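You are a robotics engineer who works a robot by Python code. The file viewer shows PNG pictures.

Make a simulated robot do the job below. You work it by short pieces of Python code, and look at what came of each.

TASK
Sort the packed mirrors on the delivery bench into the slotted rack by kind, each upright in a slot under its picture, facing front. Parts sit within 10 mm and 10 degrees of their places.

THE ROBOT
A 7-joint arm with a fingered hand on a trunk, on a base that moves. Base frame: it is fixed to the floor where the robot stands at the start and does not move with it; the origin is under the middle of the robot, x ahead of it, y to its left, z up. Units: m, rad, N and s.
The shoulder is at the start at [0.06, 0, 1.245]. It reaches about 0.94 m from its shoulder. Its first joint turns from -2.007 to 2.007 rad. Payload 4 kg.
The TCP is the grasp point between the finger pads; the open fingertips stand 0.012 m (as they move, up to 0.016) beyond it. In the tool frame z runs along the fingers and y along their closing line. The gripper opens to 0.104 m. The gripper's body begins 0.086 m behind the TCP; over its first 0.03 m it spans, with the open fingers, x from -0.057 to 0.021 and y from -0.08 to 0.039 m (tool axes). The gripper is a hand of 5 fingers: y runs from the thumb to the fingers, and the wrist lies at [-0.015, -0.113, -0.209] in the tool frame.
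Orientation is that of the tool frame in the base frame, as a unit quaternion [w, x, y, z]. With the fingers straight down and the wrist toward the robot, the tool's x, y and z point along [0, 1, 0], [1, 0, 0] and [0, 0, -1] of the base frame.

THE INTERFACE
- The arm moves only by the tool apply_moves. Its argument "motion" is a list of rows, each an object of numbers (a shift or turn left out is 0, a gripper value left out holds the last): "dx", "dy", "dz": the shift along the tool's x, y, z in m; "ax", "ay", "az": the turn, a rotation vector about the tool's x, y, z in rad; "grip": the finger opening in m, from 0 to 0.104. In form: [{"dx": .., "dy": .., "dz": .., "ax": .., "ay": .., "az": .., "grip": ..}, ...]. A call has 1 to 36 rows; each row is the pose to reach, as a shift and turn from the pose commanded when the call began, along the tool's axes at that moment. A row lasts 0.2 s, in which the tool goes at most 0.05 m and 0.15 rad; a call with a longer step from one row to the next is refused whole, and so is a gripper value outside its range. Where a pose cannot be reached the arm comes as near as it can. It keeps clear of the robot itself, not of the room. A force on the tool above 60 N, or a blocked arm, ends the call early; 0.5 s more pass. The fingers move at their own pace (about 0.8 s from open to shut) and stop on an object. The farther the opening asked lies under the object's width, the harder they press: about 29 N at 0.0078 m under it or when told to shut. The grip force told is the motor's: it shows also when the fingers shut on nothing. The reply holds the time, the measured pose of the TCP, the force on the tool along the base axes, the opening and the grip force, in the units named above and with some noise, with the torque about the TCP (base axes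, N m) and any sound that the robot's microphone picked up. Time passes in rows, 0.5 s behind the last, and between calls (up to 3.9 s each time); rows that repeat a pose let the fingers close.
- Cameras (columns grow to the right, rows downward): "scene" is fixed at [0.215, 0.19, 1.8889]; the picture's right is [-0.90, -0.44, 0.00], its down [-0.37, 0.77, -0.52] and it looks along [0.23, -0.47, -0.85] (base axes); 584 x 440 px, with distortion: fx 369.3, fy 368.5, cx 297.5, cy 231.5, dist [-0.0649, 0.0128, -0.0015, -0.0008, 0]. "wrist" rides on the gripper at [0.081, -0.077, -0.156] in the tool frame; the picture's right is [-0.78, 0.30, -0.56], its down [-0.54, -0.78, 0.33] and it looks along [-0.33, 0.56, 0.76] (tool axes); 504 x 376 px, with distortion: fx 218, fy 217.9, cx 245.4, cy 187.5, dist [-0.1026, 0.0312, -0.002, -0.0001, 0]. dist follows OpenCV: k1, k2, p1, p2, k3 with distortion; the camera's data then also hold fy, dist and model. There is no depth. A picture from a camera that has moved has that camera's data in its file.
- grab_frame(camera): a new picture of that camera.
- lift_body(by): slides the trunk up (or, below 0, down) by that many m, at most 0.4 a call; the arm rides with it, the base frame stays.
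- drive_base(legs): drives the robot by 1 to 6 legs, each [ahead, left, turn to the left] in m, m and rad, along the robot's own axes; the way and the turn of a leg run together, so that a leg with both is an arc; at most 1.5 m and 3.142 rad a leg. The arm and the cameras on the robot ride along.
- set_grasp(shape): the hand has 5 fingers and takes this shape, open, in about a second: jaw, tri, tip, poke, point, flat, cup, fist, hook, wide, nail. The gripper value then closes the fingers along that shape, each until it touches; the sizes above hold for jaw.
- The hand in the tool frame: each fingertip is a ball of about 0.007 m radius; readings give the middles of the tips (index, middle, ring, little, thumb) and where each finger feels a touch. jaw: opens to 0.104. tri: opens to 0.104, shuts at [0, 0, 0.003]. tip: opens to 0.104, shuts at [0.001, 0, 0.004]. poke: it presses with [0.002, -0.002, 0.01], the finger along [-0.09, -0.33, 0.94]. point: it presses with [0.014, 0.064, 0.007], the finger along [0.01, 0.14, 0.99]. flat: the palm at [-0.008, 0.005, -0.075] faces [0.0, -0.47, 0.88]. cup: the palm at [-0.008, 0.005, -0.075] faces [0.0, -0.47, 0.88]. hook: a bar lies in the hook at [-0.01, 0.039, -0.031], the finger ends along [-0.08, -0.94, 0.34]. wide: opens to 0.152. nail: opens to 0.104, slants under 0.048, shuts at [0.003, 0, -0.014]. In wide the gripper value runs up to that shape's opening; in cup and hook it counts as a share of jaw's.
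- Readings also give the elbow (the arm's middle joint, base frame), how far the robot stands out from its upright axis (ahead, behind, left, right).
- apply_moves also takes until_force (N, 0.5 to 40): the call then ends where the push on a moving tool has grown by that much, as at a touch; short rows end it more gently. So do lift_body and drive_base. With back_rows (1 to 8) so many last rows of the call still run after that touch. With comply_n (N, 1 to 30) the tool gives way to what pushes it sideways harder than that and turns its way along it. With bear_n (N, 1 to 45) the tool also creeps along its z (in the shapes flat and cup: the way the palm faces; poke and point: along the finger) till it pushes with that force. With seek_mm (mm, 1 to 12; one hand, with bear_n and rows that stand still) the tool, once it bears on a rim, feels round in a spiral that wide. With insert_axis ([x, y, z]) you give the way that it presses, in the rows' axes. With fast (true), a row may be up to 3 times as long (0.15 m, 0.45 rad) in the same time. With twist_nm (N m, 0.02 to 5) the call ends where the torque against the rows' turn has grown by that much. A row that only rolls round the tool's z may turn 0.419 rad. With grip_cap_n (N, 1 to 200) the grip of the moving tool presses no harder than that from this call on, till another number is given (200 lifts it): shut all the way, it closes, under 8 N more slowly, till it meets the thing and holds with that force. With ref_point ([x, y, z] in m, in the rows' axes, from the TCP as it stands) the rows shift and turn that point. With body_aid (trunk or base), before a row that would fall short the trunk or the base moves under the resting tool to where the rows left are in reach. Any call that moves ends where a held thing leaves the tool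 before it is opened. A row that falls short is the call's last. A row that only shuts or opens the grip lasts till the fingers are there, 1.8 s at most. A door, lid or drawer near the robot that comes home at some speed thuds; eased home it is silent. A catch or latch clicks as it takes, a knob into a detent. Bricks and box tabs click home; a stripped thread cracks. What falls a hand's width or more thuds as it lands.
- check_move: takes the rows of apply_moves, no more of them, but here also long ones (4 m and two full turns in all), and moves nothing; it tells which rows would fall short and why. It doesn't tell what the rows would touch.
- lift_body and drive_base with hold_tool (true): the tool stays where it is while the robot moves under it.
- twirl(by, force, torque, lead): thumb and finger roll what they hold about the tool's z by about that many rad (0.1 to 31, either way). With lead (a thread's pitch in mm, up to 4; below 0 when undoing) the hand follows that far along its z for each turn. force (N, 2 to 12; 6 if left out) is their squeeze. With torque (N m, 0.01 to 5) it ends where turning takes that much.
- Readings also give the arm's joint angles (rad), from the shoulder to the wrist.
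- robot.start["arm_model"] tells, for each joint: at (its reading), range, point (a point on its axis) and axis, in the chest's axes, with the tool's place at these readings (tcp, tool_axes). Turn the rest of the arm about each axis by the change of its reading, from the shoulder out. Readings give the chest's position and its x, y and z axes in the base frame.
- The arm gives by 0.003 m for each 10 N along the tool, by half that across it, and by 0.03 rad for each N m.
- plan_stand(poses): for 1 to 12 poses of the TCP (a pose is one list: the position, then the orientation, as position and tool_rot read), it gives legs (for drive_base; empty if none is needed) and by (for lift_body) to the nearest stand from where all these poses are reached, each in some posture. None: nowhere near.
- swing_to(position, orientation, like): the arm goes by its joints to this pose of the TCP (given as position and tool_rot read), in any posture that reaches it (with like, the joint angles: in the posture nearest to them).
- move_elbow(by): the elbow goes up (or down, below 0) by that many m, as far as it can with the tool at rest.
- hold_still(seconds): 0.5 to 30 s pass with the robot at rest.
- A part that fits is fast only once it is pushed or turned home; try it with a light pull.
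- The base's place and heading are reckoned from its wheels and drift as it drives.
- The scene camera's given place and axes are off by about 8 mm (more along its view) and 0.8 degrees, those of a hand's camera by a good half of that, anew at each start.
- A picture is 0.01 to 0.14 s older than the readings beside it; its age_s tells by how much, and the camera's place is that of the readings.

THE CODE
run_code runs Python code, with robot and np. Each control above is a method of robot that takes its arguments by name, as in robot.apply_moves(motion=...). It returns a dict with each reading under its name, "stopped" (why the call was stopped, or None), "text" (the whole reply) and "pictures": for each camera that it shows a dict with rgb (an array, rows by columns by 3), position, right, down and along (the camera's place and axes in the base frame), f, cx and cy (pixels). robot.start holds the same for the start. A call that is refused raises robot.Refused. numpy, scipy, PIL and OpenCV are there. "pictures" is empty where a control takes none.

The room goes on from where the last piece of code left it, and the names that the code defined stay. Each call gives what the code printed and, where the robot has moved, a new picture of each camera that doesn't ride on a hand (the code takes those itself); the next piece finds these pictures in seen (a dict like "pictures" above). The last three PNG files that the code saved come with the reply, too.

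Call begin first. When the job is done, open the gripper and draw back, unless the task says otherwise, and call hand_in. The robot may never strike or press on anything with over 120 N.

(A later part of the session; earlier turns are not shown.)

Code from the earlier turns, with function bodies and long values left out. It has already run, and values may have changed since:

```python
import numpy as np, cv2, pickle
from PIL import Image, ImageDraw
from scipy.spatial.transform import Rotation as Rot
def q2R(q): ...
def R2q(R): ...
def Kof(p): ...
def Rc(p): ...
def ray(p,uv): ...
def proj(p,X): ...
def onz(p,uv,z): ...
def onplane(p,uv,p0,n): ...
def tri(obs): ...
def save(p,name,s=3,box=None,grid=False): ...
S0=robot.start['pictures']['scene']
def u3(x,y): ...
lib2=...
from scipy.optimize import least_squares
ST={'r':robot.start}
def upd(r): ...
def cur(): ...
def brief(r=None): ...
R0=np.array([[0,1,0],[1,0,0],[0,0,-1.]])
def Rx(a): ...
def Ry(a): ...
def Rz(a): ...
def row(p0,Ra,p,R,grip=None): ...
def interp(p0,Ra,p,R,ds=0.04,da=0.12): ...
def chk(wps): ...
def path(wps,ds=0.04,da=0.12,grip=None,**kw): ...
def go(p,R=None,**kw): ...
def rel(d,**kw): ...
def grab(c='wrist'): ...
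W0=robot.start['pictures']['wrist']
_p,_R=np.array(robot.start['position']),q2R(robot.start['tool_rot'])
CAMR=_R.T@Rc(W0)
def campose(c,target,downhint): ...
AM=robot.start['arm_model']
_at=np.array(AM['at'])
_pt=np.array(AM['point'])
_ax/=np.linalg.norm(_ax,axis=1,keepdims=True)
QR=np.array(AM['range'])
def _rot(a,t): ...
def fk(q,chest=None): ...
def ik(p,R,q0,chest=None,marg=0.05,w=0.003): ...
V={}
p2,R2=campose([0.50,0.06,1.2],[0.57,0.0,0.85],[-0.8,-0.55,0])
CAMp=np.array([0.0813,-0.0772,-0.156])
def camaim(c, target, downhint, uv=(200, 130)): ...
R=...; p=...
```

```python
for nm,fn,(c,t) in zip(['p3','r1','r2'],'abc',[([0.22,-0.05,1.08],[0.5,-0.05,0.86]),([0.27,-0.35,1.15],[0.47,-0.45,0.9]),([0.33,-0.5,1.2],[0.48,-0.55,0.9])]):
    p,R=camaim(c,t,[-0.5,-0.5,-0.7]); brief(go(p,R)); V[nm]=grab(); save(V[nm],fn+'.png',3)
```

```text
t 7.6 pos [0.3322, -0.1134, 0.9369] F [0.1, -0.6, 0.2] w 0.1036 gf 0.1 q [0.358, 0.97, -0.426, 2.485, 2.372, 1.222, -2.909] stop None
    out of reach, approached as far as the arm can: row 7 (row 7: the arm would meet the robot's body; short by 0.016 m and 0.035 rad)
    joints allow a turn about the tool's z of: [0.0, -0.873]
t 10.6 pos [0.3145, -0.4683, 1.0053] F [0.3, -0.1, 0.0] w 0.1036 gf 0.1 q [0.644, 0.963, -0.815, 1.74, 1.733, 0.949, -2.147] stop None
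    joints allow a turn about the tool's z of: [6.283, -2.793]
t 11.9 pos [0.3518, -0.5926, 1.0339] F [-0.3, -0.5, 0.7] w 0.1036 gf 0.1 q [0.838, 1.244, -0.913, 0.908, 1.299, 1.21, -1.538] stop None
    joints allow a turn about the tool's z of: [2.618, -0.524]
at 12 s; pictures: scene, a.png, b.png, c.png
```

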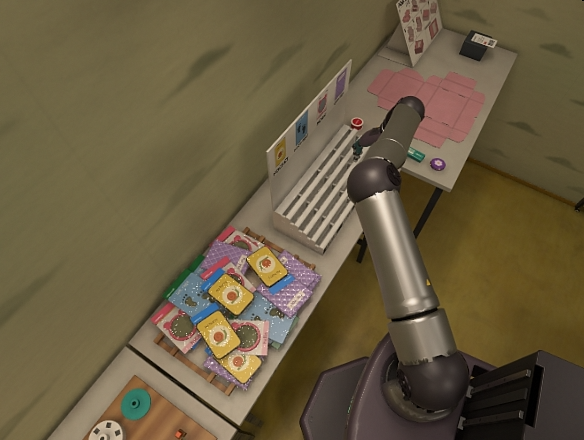

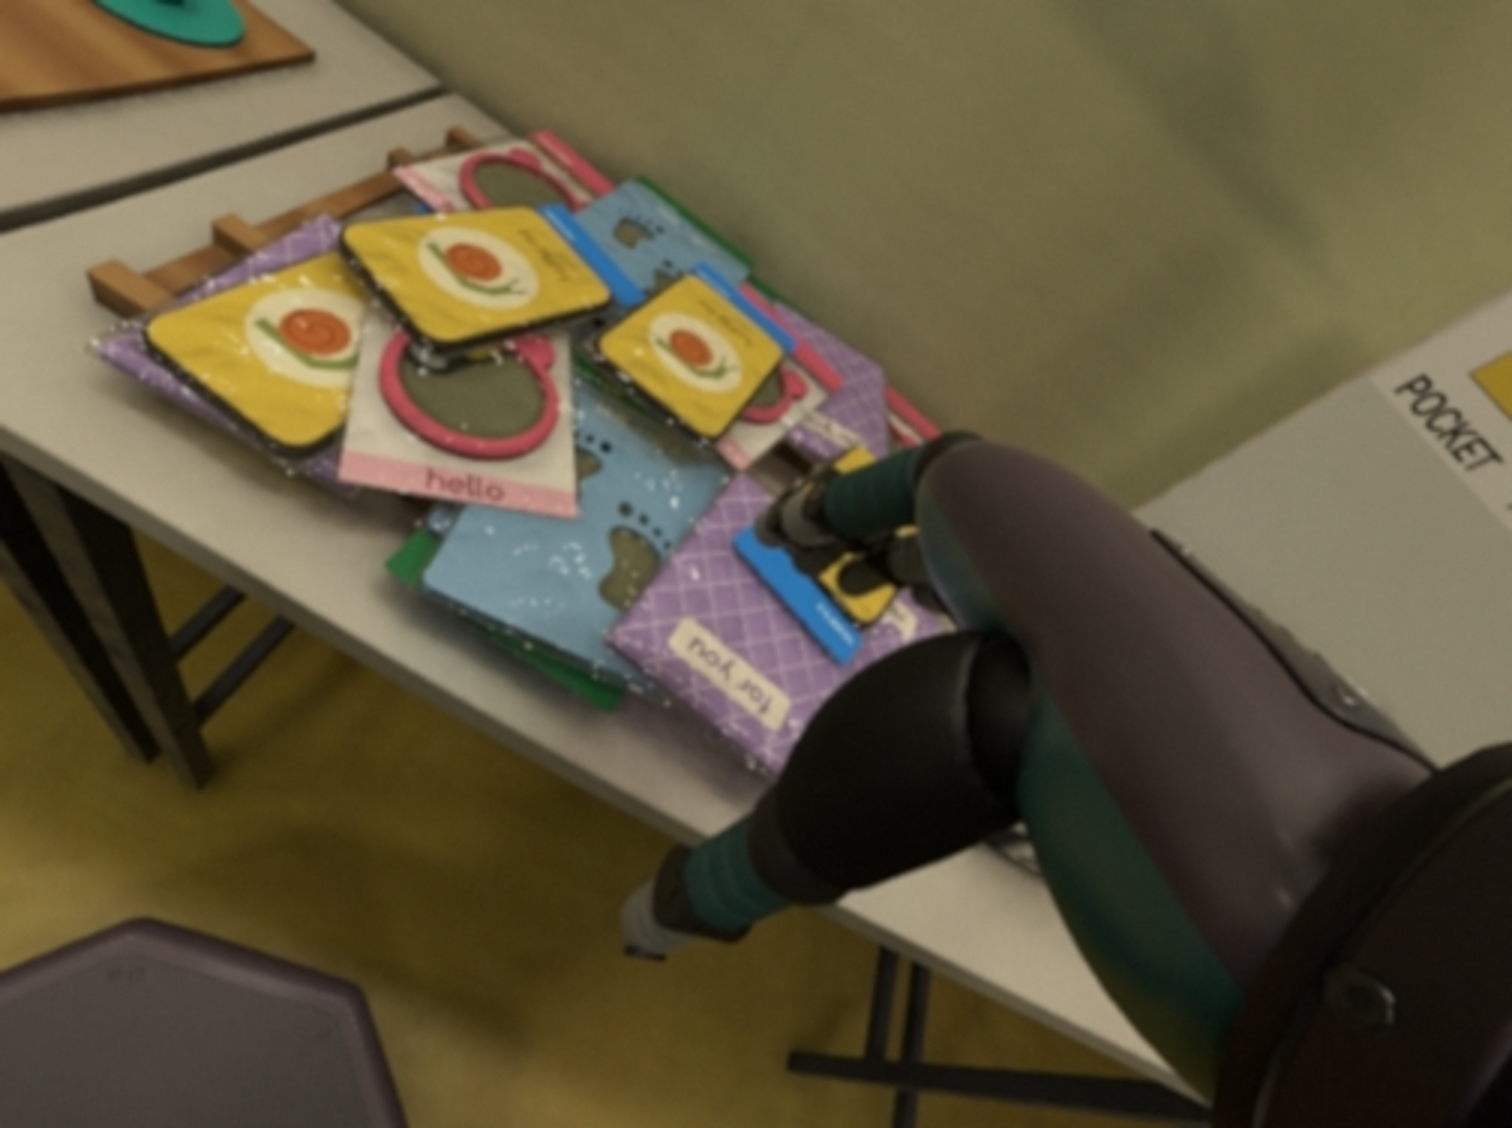

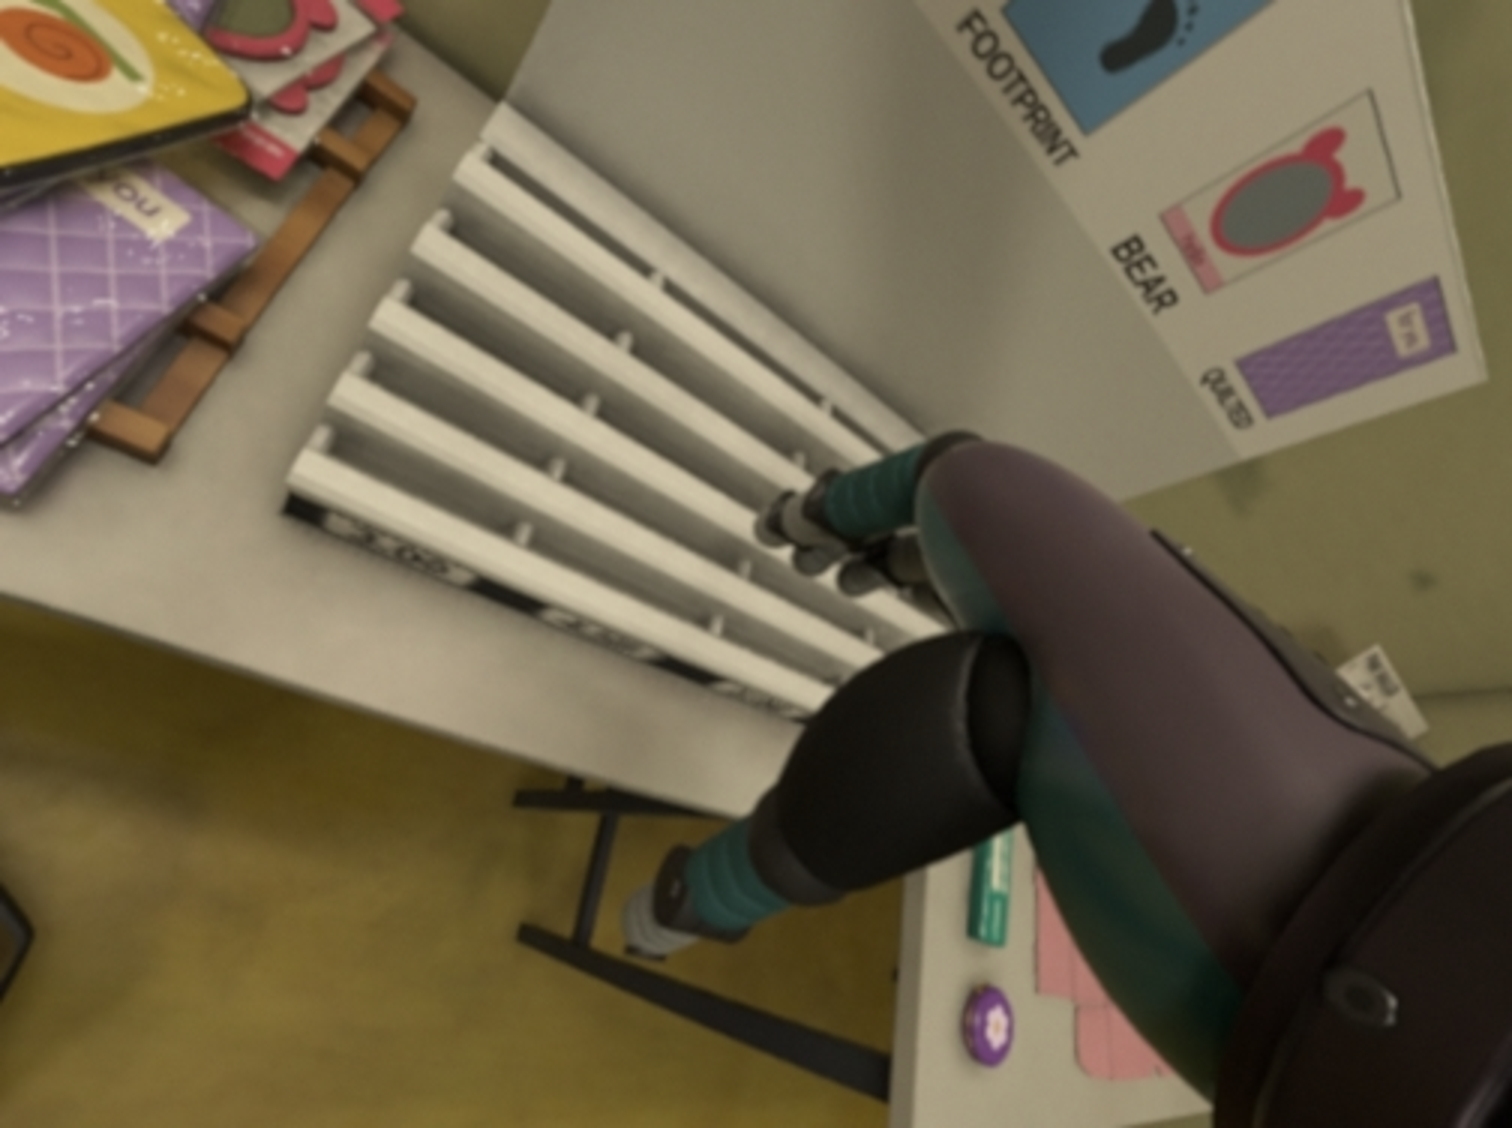

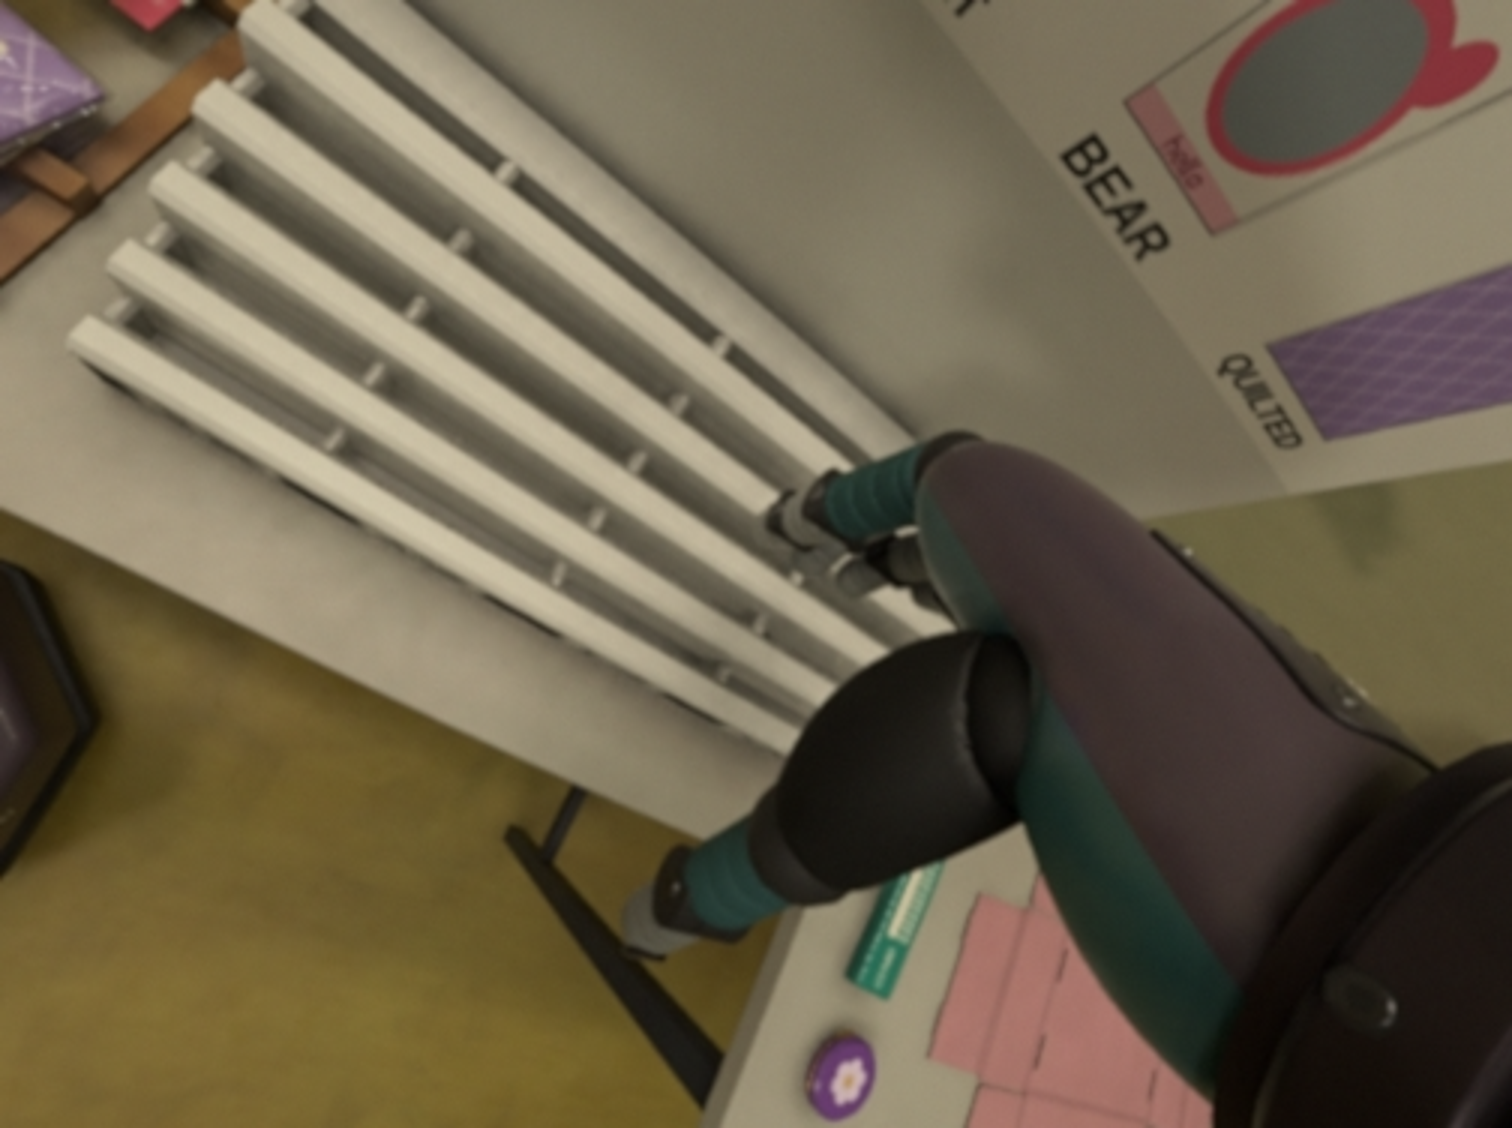

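```python
def ikchk(p,R):
    q,e=ik(p,R,ST['r']['joint angles']); P=fk(q)[2]; print('p',p,'z',R[:,2],'q',q,round(e,4),'elbow',P[3],'wrist',P[5])
L=[([0.42,-0.45,1.19],[0.47,-0.43,0.9],[-0.7,-0.7,0],(200,150)),([0.40,-0.2,1.15],[0.47,-0.36,0.88],[0,-0.3,-0.7],(200,120))]
for c,t,d,uv in L:
    p,R=camaim(c,t,d,uv); ikchk(p,R); print(chk([(p,R)])['text'])
```

```text
p [ 0.4301 -0.5106  1.008 ] z [-0.4648  0.0073 -0.8854] q [ 0.7202  1.3827 -0.9489  0.6364  1.1391  1.4669 -1.4517] 0.0 elbow [ 0.3189 -0.228   1.3096] wrist [ 0.4323 -0.5523  1.2428]
every row is in reach
fingertips at the last pose, as now bent (base frame): [[0.479, -0.493, 0.979], [0.483, -0.509, 0.976], [0.488, -0.526, 0.978], [0.498, -0.541, 0.994], [0.379, -0.525, 1.032]]
p [ 0.3445 -0.28    0.9844] z [-0.1015  0.1548 -0.9827] q [-0.1145  0.9284 -1.0015  2.1667  1.7625  0.4642 -1.0582] 0.0001 elbow [0.3391 0.0306 1.4541] wrist [ 0.3035 -0.2188  1.2112]
every row is in reach
fingertips at the last pose, as now bent (base frame): [[0.377, -0.329, 0.969], [0.362, -0.337, 0.968], [0.347, -0.345, 0.973], [0.334, -0.353, 0.992], [0.321, -0.228, 0.991]]
at 12 s; pictures: scene
```

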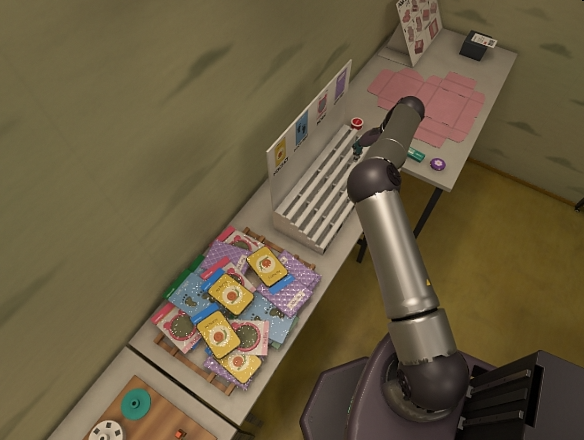

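```python
L=[([0.40,-0.45,1.19],[0.46,-0.43,0.9],[-0.7,-0.7,0],(200,150)),([0.40,-0.2,1.15],[0.47,-0.36,0.88],[0,-0.3,-0.7],(200,120))]
for nm,fn,(c,t,d,uv) in zip(['r3','r4'],'ab',L):
    p,R=camaim(c,t,d,uv); brief(go(p,R)); V[nm]=grab(); save(V[nm],fn+'.png',3)
```

```text
t 13.2 pos [0.4172, -0.5115, 1.0065] F [0.9, -0.1, -0.3] w 0.1036 gf 0.1 q [0.714, 1.34, -0.922, 0.744, 1.14, 1.426, -1.527] stop None
    joints allow a turn about the tool's z of: [2.793, -0.349]
t 17.0 pos [0.3446, -0.2806, 0.9856] F [0.6, 0.2, 0.1] w 0.1036 gf 0.1 q [-0.113, 0.935, -1.011, 2.166, 1.761, 0.478, -1.059] stop None
    joints allow a turn about the tool's z of: [0.0, -4.189]
at 17 s; pictures: scene, a.png, b.png
```

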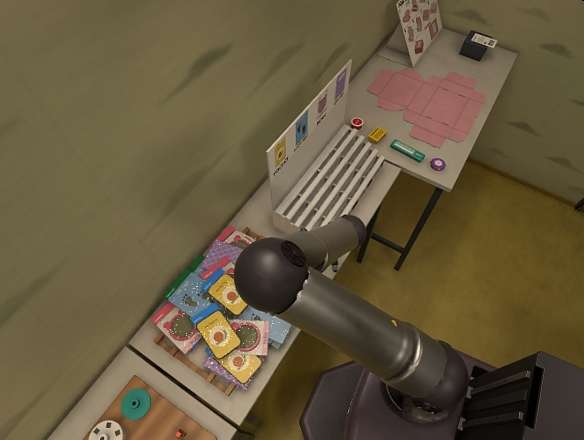

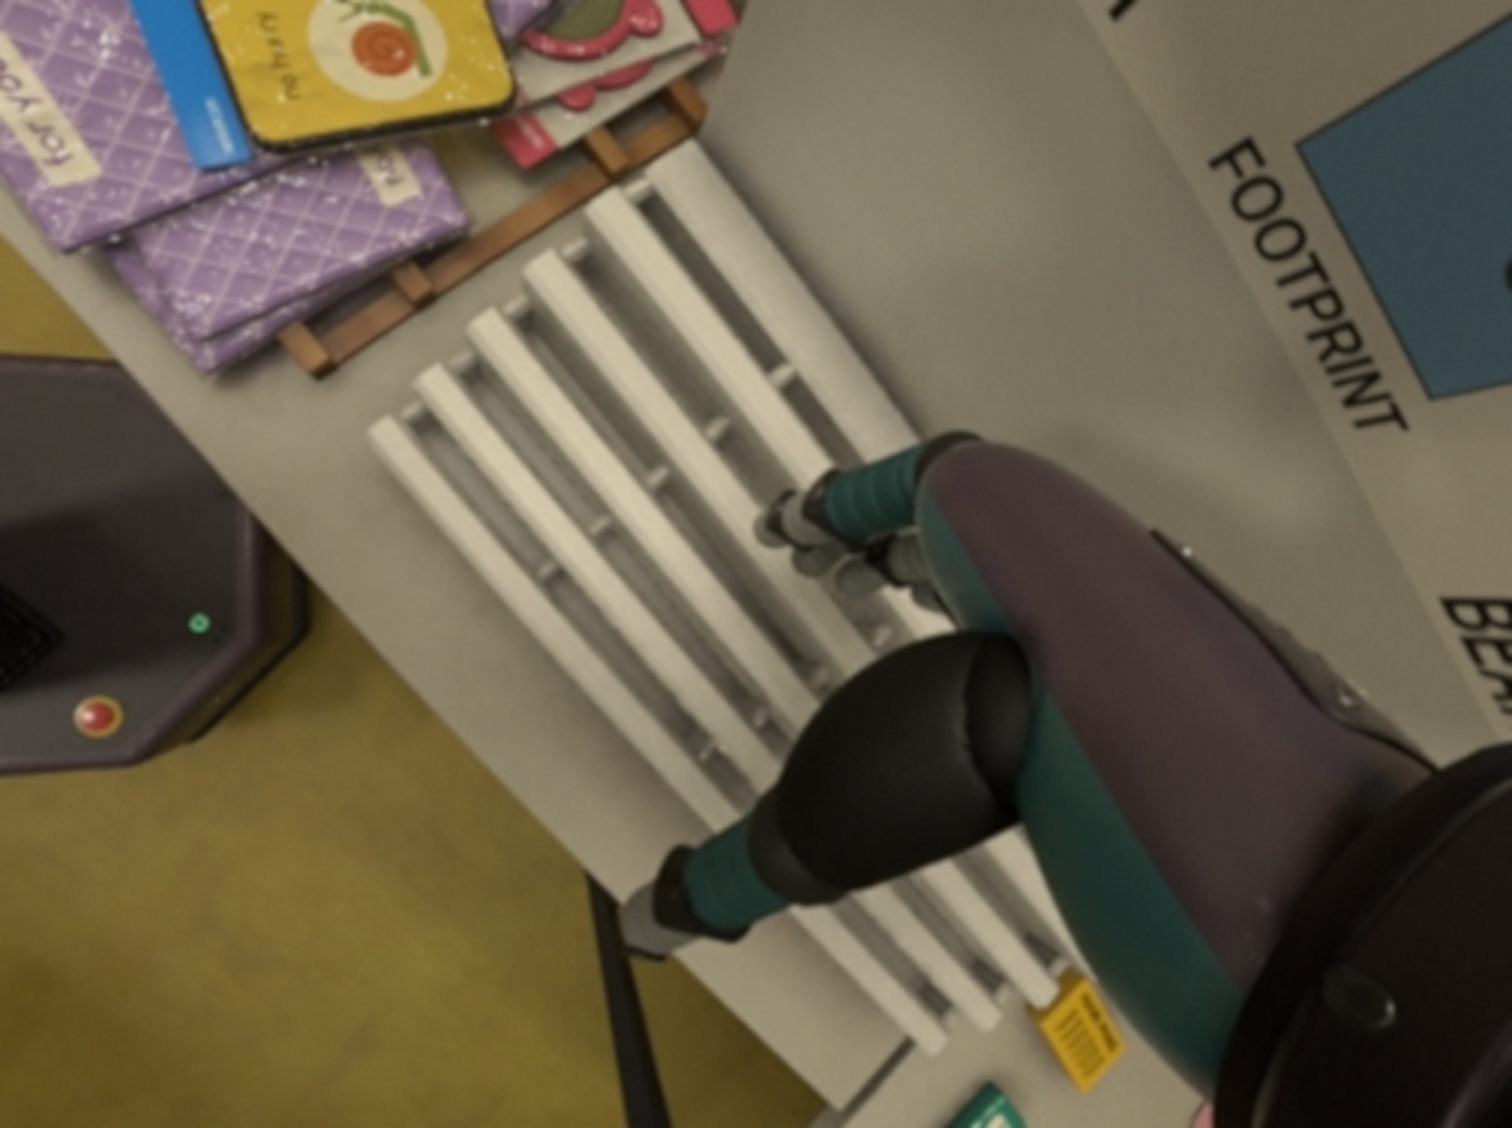

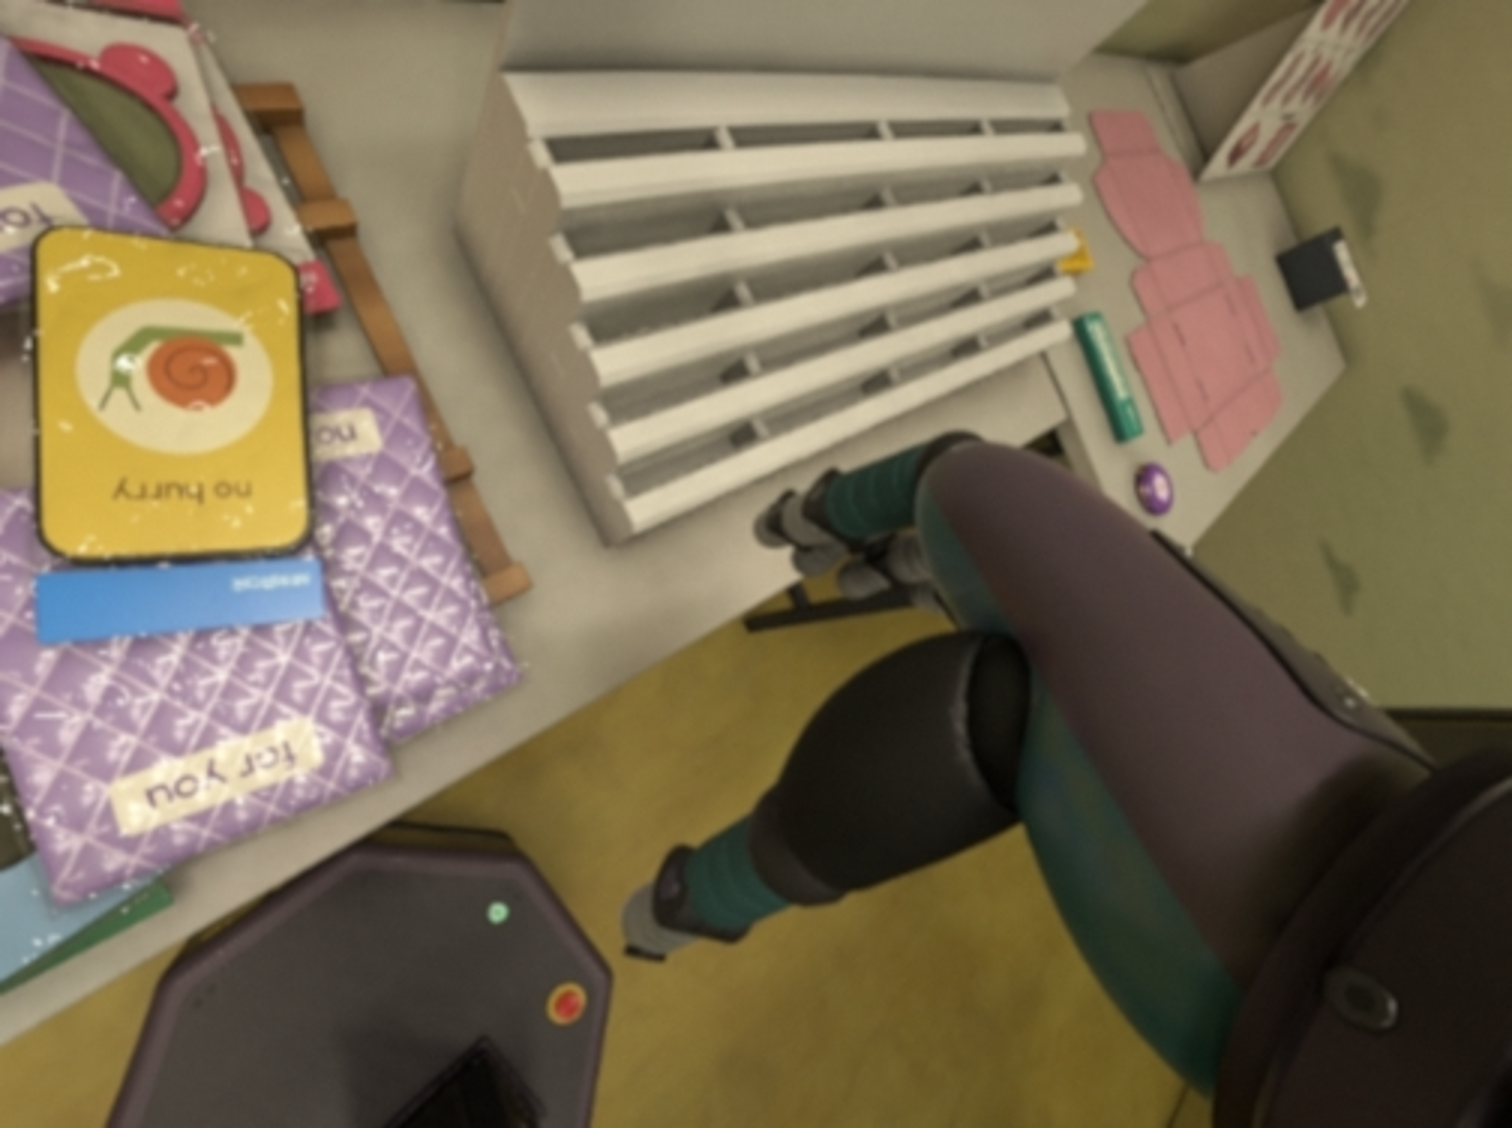

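```python
CL=[]
for yaw,tilt,pos in [(0,0,[0.45,-0.15,1.03]),(45,0,[0.48,-0.12,1.05]),(90,0,[0.52,-0.05,1.05]),(90,20,[0.52,-0.1,1.03]),(135,10,[0.58,0.0,1.05]),(60,25,[0.6,-0.12,1.05]),(20,25,[0.55,-0.15,1.0]),(-40,10,[0.45,0.02,1.02]),(-80,10,[0.45,0.08,1.05])]:
    R=Rz(yaw)@Ry(tilt)@R0
    CL.append((np.array(pos),R))
q=ST['r']['joint angles']
for p,R in CL:
    q,e=ik(p,R,q); P=fk(q)[2]; print(p,q,round(e,4),P[3],P[5])
print(chk(CL[:5])['text'])
```

```text
[ 0.45 -0.15  1.03] [-0.3054  0.7949 -1.0064  2.1873  1.9247  0.8829 -2.0372] 0.0001 [0.3    0.0765 1.4899] [ 0.3366 -0.165   1.2393]
[ 0.48 -0.12  1.05] [-0.1825  0.8506 -0.9608  1.8954  1.5032  1.2796 -2.3117] 0.0 [0.3205 0.0491 1.4756] [ 0.4104 -0.2108  1.2592]
[ 0.52 -0.05  1.05] [-0.2197  0.9682 -0.8551  1.5441  1.2189  1.5425 -2.561 ] 0.0 [0.3431 0.0642 1.4431] [ 0.535  -0.1635  1.2592]
[ 0.52 -0.1   1.03] [-0.3569  1.0158 -0.9935  1.578   1.129   1.3216 -2.5304] 0.0 [0.3404 0.1053 1.4292] [ 0.535  -0.1351  1.2654]
[0.58 0.   1.05] [-0.3527  1.1049 -0.8554  1.1632  0.9442  1.654  -2.8607] 0.0 [0.3551 0.1094 1.4019] [ 0.6439 -0.0427  1.2757]
[ 0.6  -0.12  1.05] [-0.2917  1.1378 -1.0626  1.2683  1.1903  1.3262 -1.8743] 0.0 [0.3659 0.0927 1.3916] [ 0.6058 -0.14    1.2876]
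[ 0.55 -0.15  1.  ] [-0.3182  1.1871 -1.1038  1.5114  1.3501  1.13   -1.45  ] 0.0 [0.3699 0.1029 1.3757] [ 0.5416 -0.169   1.2376]
[0.45 0.02 1.02] [-1.2267  1.2294 -1.3865  2.173   1.5019  0.7714 -0.2506] 0.0001 [0.1729 0.3118 1.362 ] [0.3827 0.0569 1.2457]
[0.45 0.08 1.05] [-1.3752  1.4814 -1.6063  1.9531  1.12    1.2537  0.8744] 0.0001 [0.1293 0.3433 1.2761] [0.4222 0.1517 1.2757]
would fall short: row 5 (row 5: joint 6, 7 at its end (1 is at the shoulder); short by 0.007 m and 0.297 rad; another posture of the arm reaches the last pose; with body_aid the robot looks for a place from which the rows are in reach)
fingertips at the last pose, as now bent (base frame): [[0.536, 0.036, 1.037], [0.547, 0.049, 1.036], [0.559, 0.061, 1.04], [0.568, 0.073, 1.059], [0.621, -0.041, 1.059]]
at 17 s; pictures: scene
```

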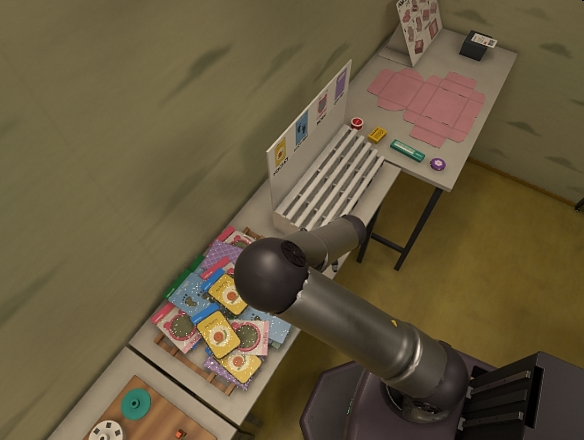

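```python
def sheet(ims,name,cols=3,s=1.0):
    ims=[Image.fromarray(i['rgb']) if isinstance(i,dict) else i for i in ims]
    w,h=int(ims[0].width*s),int(ims[0].height*s); rows=(len(ims)+cols-1)//cols
    S=Image.new('RGB',(w*cols,h*rows))
    for k,i in enumerate(ims): S.paste(i.resize((w,h),Image.BICUBIC),((k%cols)*w,(k//cols)*h))
    S.save(name)
for k,(p,R) in enumerate(CL):
    if k==4: continue
    r=go(p,R); brief(r); upd(robot.hold_still(seconds=0.5)); V['c%d'%k]=grab()
sheet([V[k] for k in V if k[0]=='c'],'a.png',3,1.2)
```

```text
t 19.4 pos [0.4498, -0.1492, 1.0279] F [0.0, -0.4, -0.1] w 0.1036 gf 0.1 q [-0.354, 0.85, -1.066, 2.196, 1.953, 0.937, -2.016] stop None
    joints allow a turn about the tool's z of: [6.283, -3.491]
t 21.7 pos [0.4788, -0.1209, 1.0511] F [-0.4, -1.1, 1.0] w 0.1036 gf 0.1 q [-0.22, 0.88, -1.018, 1.901, 1.527, 1.316, -2.311] stop None
    joints allow a turn about the tool's z of: [1.396, -2.793]
t 24.0 pos [0.5202, -0.0505, 1.0508] F [-0.3, -0.6, 0.5] w 0.1036 gf 0.0 q [-0.25, 0.986, -0.901, 1.548, 1.25, 1.567, -2.567] stop None
    joints allow a turn about the tool's z of: [2.094, -2.094]
t 25.5 pos [0.5193, -0.0974, 1.0296] F [-0.7, -0.2, 0.0] w 0.1036 gf 0.1 q [-0.379, 1.033, -1.025, 1.585, 1.155, 1.339, -2.546] stop None
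    joints allow a turn about the tool's z of: [6.283, -2.094]
t 27.6 pos [0.5997, -0.121, 1.0503] F [-1.6, 0.4, -0.1] w 0.1036 gf 0.1 q [-0.304, 1.154, -1.096, 1.274, 1.223, 1.346, -1.888] stop None
    joints allow a turn about the tool's z of: [3.491, -1.222]
t 29.8 pos [0.5515, -0.1516, 1.0003] F [0.4, -0.3, -0.2] w 0.1036 gf 0.0 q [-0.328, 1.213, -1.14, 1.508, 1.384, 1.162, -1.456] stop None
    joints allow a turn about the tool's z of: [2.793, -1.571]
t 32.6 pos [0.4515, 0.0224, 1.0183] F [-0.2, -0.1, -0.3] w 0.1036 gf 0.2 q [-1.213, 1.164, -1.342, 2.166, 1.45, 0.7, -0.229] stop None
    joints allow a turn about the tool's z of: [2.967, -4.538]
t 34.8 pos [0.449, 0.0784, 1.0492] F [-1.2, -0.3, 0.1] w 0.1036 gf 0.1 q [-1.374, 1.377, -1.543, 1.958, 1.03, 1.166, 0.923] stop None
    joints allow a turn about the tool's z of: [2.269, -3.491]
at 35 s; pictures: scene, a.png
```

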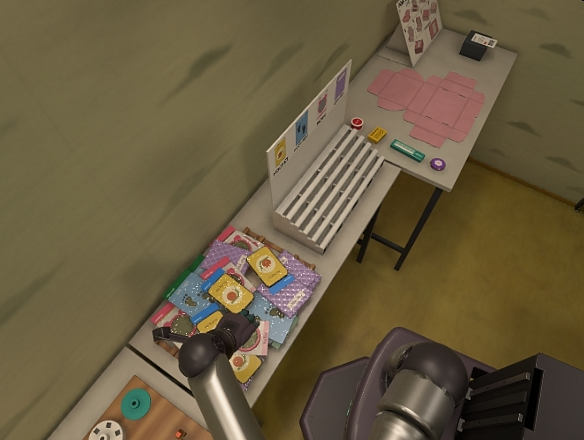

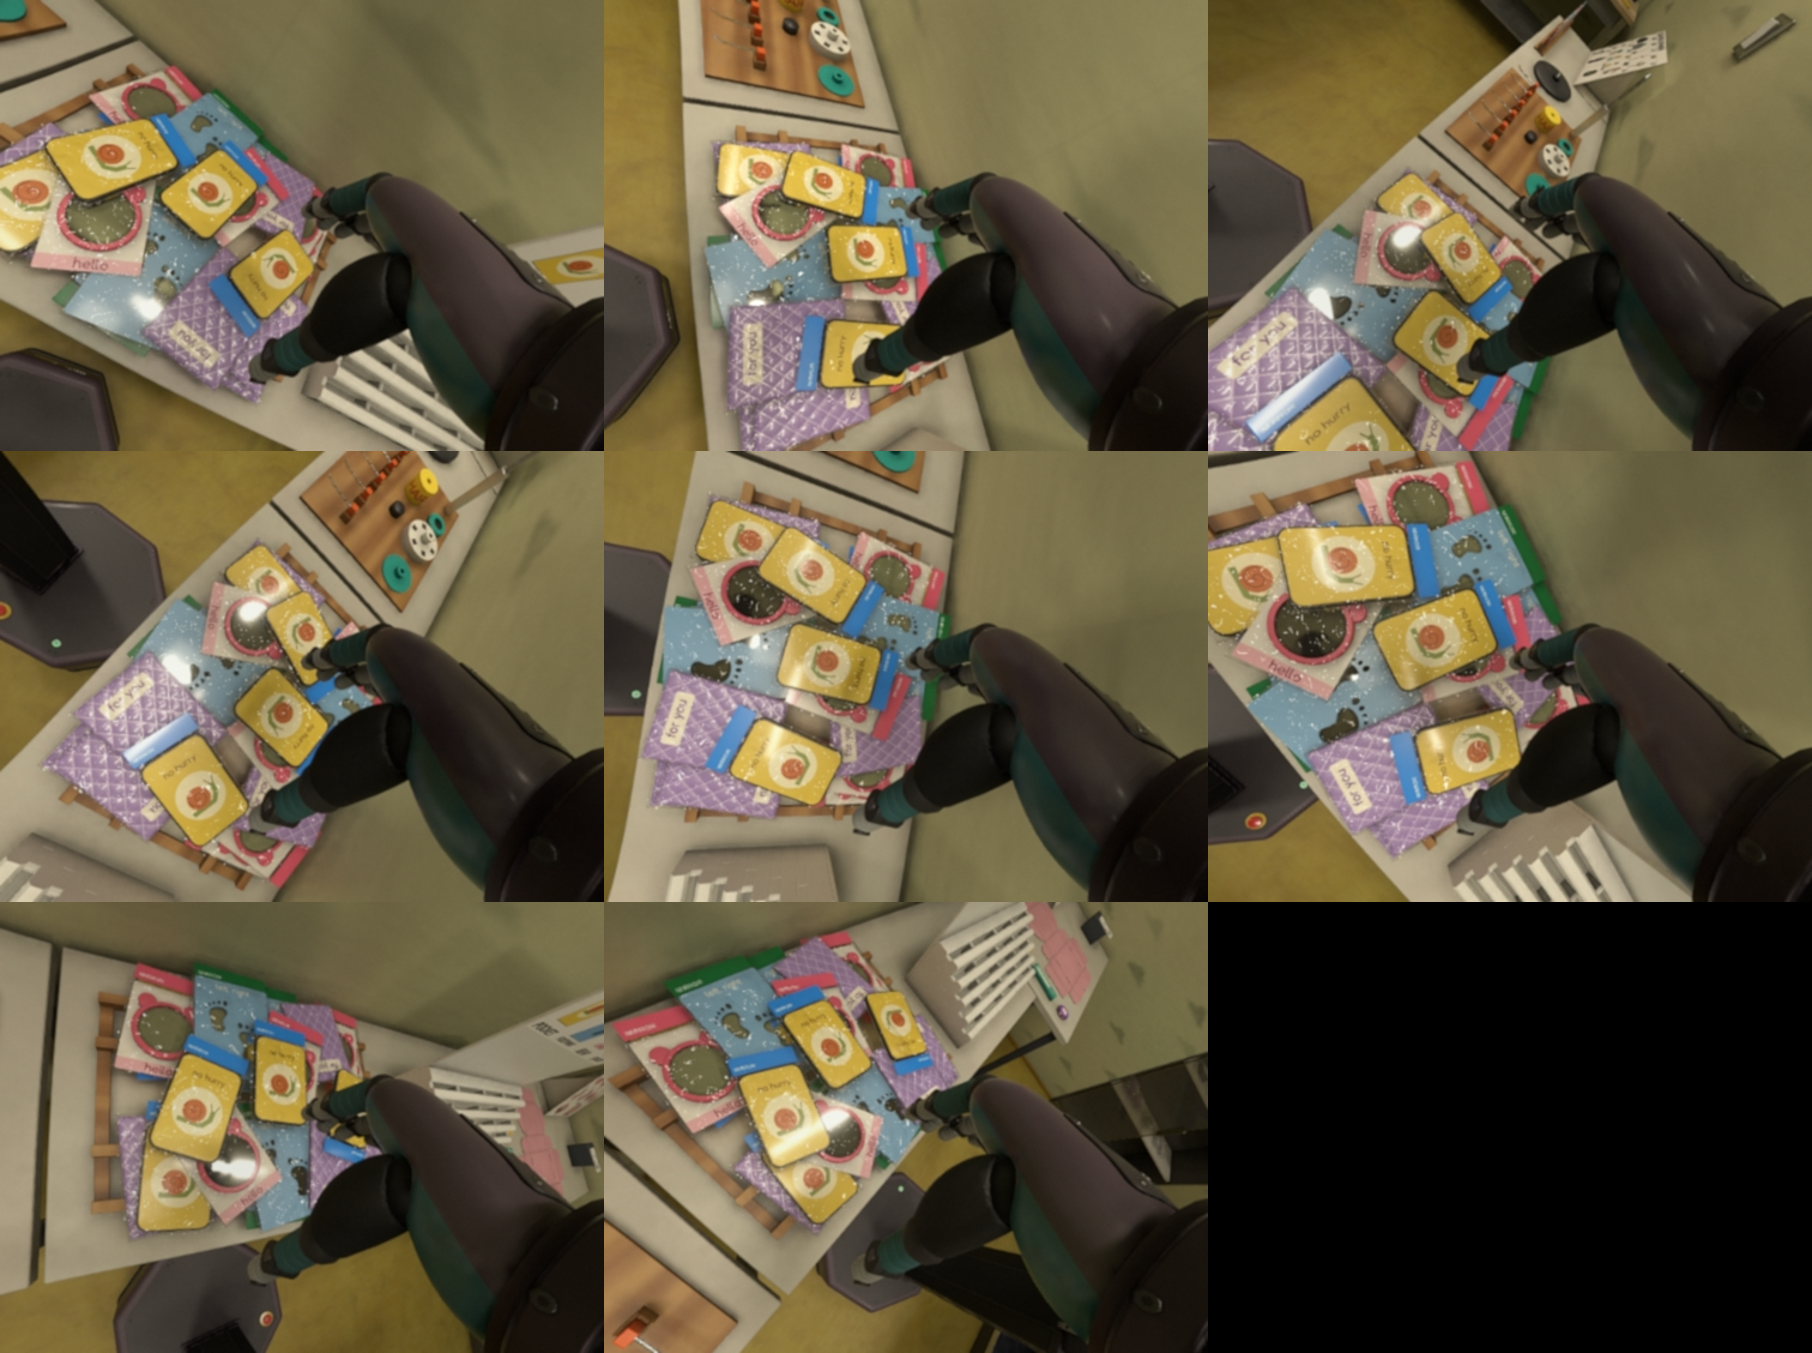

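```python
lib3=r'''
def rect(p,o,ex,ey,xr,yr,res=0.0005,interp=cv2.INTER_CUBIC):
    # image: columns along ex, rows along -ey
    xs=np.arange(xr[0],xr[1],res); ys=np.arange(yr[1],yr[0],-res)
    X=np.array(o)[None,None]+xs[None,:,None]*np.array(ex)[None,None]+ys[:,None,None]*np.array(ey)[None,None]
    c=(X-p['position'])@Rc(p); z=np.maximum(c[...,2],1e-3); x=c[...,0]/z; y=c[...,1]/z
    k1,k2,p1,p2,k3=p['dist']; r2=x*x+y*y; f=1+k1*r2+k2*r2*r2
    u=(x*f+2*p1*x*y+p2*(r2+2*x*x))*p['f']+p['cx']; v=(y*f+p1*(r2+2*y*y)+2*p2*x*y)*p['fy']+p['cy']
    bad=(r2>4)|(c[...,2]<0.01); u[bad]=-10
    return cv2.remap(p['rgb'],u.astype(np.float32),v.astype(np.float32),interp),u,v
def top(p,z,xr=(0.33,0.80),yr=(-0.36,0.18),res=0.0005):
    # up = +x, right = -y
    return rect(p,[0,0,z],[0,-1,0],[1,0,0],(-yr[1],-yr[0]),xr,res)
'''
open('lib3.py','w').write(lib3); exec(lib3)
hand=np.zeros((376,504),np.uint8)
cv2.fillPoly(hand,[(np.array([(740,500),(960,410),(1180,520),(1450,740),(1512,730),(1512,1128),(1190,1128),(1190,1100),(1010,850),(760,950),(610,980),(610,880),(780,730),(860,630),(780,590)])/3).astype(np.int32)],255)
V['s0']=S0
names=['s0','p1','p2','p3','r4']+[k for k in V if k[0]=='c']
sift=cv2.SIFT_create(contrastThreshold=0.02); F={}
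for n in names:
    im,u,v=top(V[n],0.87,res=0.001,yr=(-0.4,0.4))
    h,w=V[n]['rgb'].shape[:2]
    ok=(u>3)&(u<w-4)&(v>3)&(v<h-4)
    if n!='s0': ok&=cv2.remap(hand,u.astype(np.float32),v.astype(np.float32),cv2.INTER_NEAREST)==0
    g=cv2.cvtColor(im,cv2.COLOR_RGB2GRAY)
    kp,de=sift.detectAndCompute(g,cv2.erode(ok.astype(np.uint8)*255,np.ones((9,9))))
    xy=np.array([k.pt for k in kp],np.float32)
    uv=np.c_[cv2.remap(u.astype(np.float32),xy[:,:1],xy[:,1:],cv2.INTER_LINEAR),cv2.remap(v.astype(np.float32),xy[:,:1],xy[:,1:],cv2.INTER_LINEAR)]
    F[n]=(xy,uv,de,np.array([k.angle for k in kp]))
M=[];bf=cv2.BFMatcher()
for i,a in enumerate(names):
    for b in names[i+1:]:
        D=np.linalg.norm(F[a][2][:,None]-F[b][2][None],axis=2)
        D[np.linalg.norm(F[a][0][:,None]-F[b][0][None],axis=2)>35]=999
        D[np.abs((F[a][3][:,None]-F[b][3][None]+180)%360-180)>20]=999
        j=D.argmin(1); s=np.sort(D,1); ok=(s[:,0]<220)&(s[:,0]<0.7*s[:,1])
        if ok.sum()>3: M.append((a,b,F[a][1][ok],F[b][1][j[ok]]))
print(len(M),sum(len(m[2]) for m in M))
def corr(p,x):
    q=dict(p); R=Rc(p); q['position']=p['position']+R@x[:3]; R=R@Rot.from_rotvec(x[3:6]).as_matrix()
    q['right'],q['down'],q['along']=R.T; return q
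NM=[(a,b,ray(V[a],ua)@Rc(V[a]),ray(V[b],ub)@Rc(V[b])) for a,b,ua,ub in M]
def res(x):
    C={n:corr(V[n],x[6:12] if n=='s0' else x[:6]) for n in names}; Rs={n:Rc(C[n]) for n in names}; o=[]
    for a,b,da,db in NM:
        da=da@Rs[a].T; db=db@Rs[b].T; n=np.cross(da,db); n/=np.linalg.norm(n,axis=1,keepdims=True)
        o.append(n@(C[a]['position']-C[b]['position'])*1000*(0.5 if a=='s0' else 1))
    return np.r_[np.concatenate(o),x[:3]/0.005,x[3:6]/0.008,x[6:9]/0.008,x[9:12]/0.014]
print(np.median(np.abs(res(np.zeros(12)))))
s=least_squares(res,np.zeros(12),loss='soft_l1',f_scale=0.7,x_scale=0.005); print(s.x,np.median(np.abs(s.fun)))
print(np.sqrt(np.diag(np.linalg.inv(s.jac.T@s.jac))))
```

```text
73 3816
2.107096836099177
[ 0.0003  0.0018  0.0106  0.0092 -0.0095 -0.0058 -0.0059  0.0053 -0.0109 -0.0059 -0.0061 -0.0051] 0.7472375144779235
[0.0002 0.0002 0.0002 0.0005 0.0004 0.0003 0.0037 0.0041 0.0013 0.0034 0.0032 0.0015]
at 35 s; pictures: none, as the robot has not moved
```

```python
wn=[n for n in names if n!='s0']
def res2(x):
    C={'s0':corr(V['s0'],x[6:12])}
    for i,n in enumerate(wn): C[n]=corr(V[n],x[:6]+x[12+6*i:18+6*i])
    Rs={n:Rc(C[n]) for n in names}; o=[]
    for a,b,da,db in NM:
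        da=da@Rs[a].T; db=db@Rs[b].T; n=np.cross(da,db); n/=np.linalg.norm(n,axis=1,keepdims=True)
        o.append(n@(C[a]['position']-C[b]['position'])*1000*(0.5 if a=='s0' else 1))
    pv=x[12:].reshape(-1,6)/np.array([.0004]*3+[.0015]*3)
    e=np.concatenate(o); e=np.sign(e)*np.sqrt(np.log1p((e/0.7)**2))*0.5
    return np.r_[e,x[:3]/0.005,x[3:6]/0.008,x[6:9]/0.008,x[9:12]/0.014,pv.ravel()]
s2=least_squares(res2,np.r_[s.x,np.zeros(6*len(wn))],x_scale=0.005,max_nfev=30); print(s2.x[:12]); print(s2.x[12:].reshape(-1,6)*1000)
print(np.sqrt(np.diag(np.linalg.inv(s2.jac.T@s2.jac)))[:12])
for n in wn: print(n, V[n]['tR'].T@(V[n]['position']-V[n]['tp']), Rot.from_matrix(CAMR.T@V[n]['tR'].T@Rc(V[n])).as_rotvec())
p=V['c7']; im=save(p,'a.png',6,(180,130,330,340)); d=ImageDraw.Draw(im)
for pp,col in [(p,'red'),(corr(p,s2.x[:6]),'lime')]:
    for t in ST['r']['fingertips']:
        X=p['position']+p['tR']@(np.array(t)-CAMp); u,v=proj(pp,X); u=(u+.5-180)*6; v=(v+.5-130)*6
        r=0.007/np.linalg.norm(X-pp['position'])*218*6
        d.ellipse([u-r,v-r,u+r,v+r],outline=col)
im.save('a.png')
```

```text
[ 0.0009  0.0009  0.0111  0.0071 -0.0106 -0.006  -0.0077  0.002  -0.0101 -0.0089 -0.0044 -0.0045]
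[[ 0.1255 -0.3573  0.1943  1.6008  1.1746 -0.8837]
 [-0.0494  0.0235  0.1972  0.4071 -0.8061 -0.6431]
 [ 0.026  -0.1183 -0.137   0.8161 -0.2644 -0.3268]
 [ 0.0504 -0.11   -0.0588  0.3623 -0.0295  0.3015]
 [ 0.2176 -0.1946 -0.3394  0.7961  0.1249  0.5683]
 [ 0.0655  0.0967 -0.1796 -0.4847  0.4005  0.7921]
 [-0.1625  0.1266  0.2569 -1.4183  0.3088 -0.667 ]
 [ 0.3308  0.1525  0.2564  0.1719  0.8422  0.1988]
 [-0.4836  0.1641  0.1707 -1.0683 -1.2506  0.8261]
 [-0.1933  0.2519 -0.1717 -1.064  -0.8657 -0.7063]
 [-0.2253 -0.0501 -0.1331 -0.1884 -1.3078  0.8367]
 [ 0.3042  0.0207  0.015   0.3189  1.3016 -0.5073]]
[0.0005 0.0004 0.0009 0.0012 0.001  0.0015 0.0043 0.0047 0.0024 0.0039 0.0037 0.0023]
p1 [ 0.0818 -0.0766 -0.1563] [-0.0024 -0.0004  0.0024]
p2 [ 0.0815 -0.0782 -0.1556] [0.0003 0.0043 0.0035]
p3 [ 0.0813 -0.0758 -0.1557] [-0.0031  0.0021  0.0038]
r4 [ 0.0834 -0.0787 -0.1554] [0.0008 0.0041 0.0002]
c0 [ 0.0817 -0.0773 -0.1567] [-0.0009  0.0033  0.0028]
c1 [ 0.0808 -0.0754 -0.1566] [-0.0016  0.0014  0.0008]
c2 [ 0.08   -0.0751 -0.1576] [-0.0007  0.0015  0.002 ]
c3 [ 0.0812 -0.0785 -0.1566] [-0.0001  0.0032  0.0004]
c5 [ 0.0797 -0.0758 -0.1585] [-0.0004 -0.001  -0.0001]
c6 [ 0.0815 -0.076  -0.1567] [0.0017 0.0003 0.0032]
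c7 [ 0.0802 -0.0762 -0.1563] [ 0.0009 -0.001  -0.001 ]
c8 [ 0.0831 -0.0774 -0.1573] [-0.0017  0.0007  0.0039]
at 35 s; pictures: a.png
```

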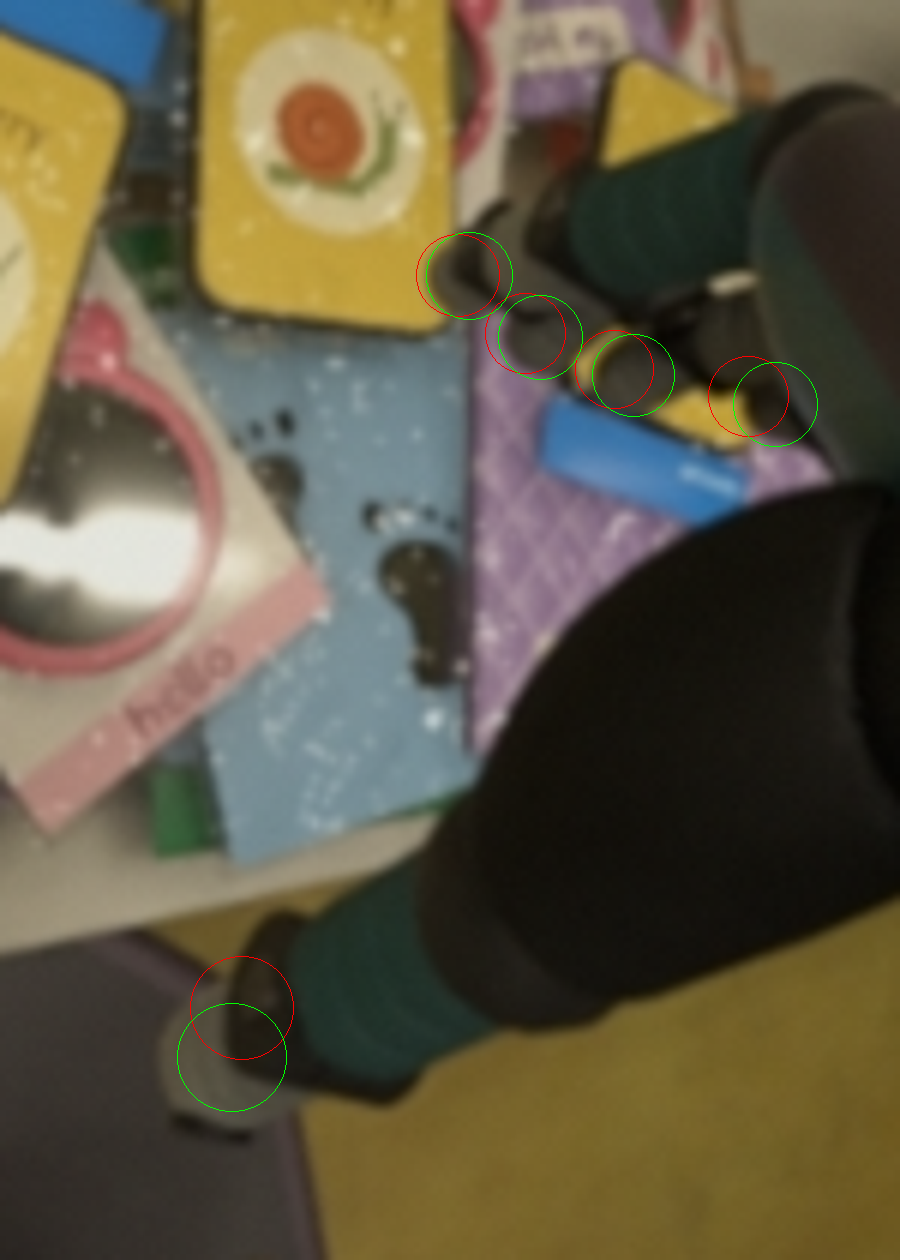

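```python
XW=s2.x[:6].copy(); XS=s2.x[6:12].copy()
CAMp=np.array([0.0813,-0.0769,-0.1564]); CAMR=CAMR@Rot.from_rotvec([-0.0006,0.0016,0.0016]).as_matrix()
Vraw=V; V={}
for n in Vraw:
    V[n]=corr(Vraw[n],XS if n=='s0' else (XW+s2.x[12+6*wn.index(n):18+6*wn.index(n)] if n in wn else XW))
lib4=r'''
def grab(c='wrist'):
    r=robot.grab_frame(camera=c); p=r['pictures'][c]
    if c=='wrist':
        R=Rc(p)@CAMR.T; p['tR']=R; p['tp']=p['position']-R@CAMp
        return corr(p,XW)
    return corr(p,XS)
def gridtop(p,z,name,xr=(0.33,0.80),yr=(-0.36,0.18),res=0.0004,step=0.05,marks=()):
    im=Image.fromarray(top(p,z,xr,yr,res)[0]); d=ImageDraw.Draw(im,'RGBA')
    for x in np.arange(np.ceil(xr[0]/step)*step,xr[1],step):
        v=(xr[1]-x)/res; d.line([0,v,im.width,v],fill=(255,255,255,70)); d.text((2,v-11),'%.2f'%x,fill=(255,255,0,255))
    for y in np.arange(np.ceil(yr[0]/step)*step,yr[1],step):
        u=(yr[1]-y)/res; d.line([u,0,u,im.height],fill=(255,255,255,70)); d.text((u+2,2),'%.2f'%y,fill=(255,255,0,255))
    for m in marks:
        u,v=(yr[1]-m[1])/res,(xr[1]-m[0])/res; d.ellipse([u-4,v-4,u+4,v+4],outline=(255,0,0,255))
    if name: im.save(name)
    return im
'''
open('lib4.py','w').write(lib4); exec(lib4)
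gridtop(V['c5'],0.87,'a.png'); gridtop(V['c6'],0.87,'b.png')
```

```text
at 35 s; pictures: a.png, b.png
```

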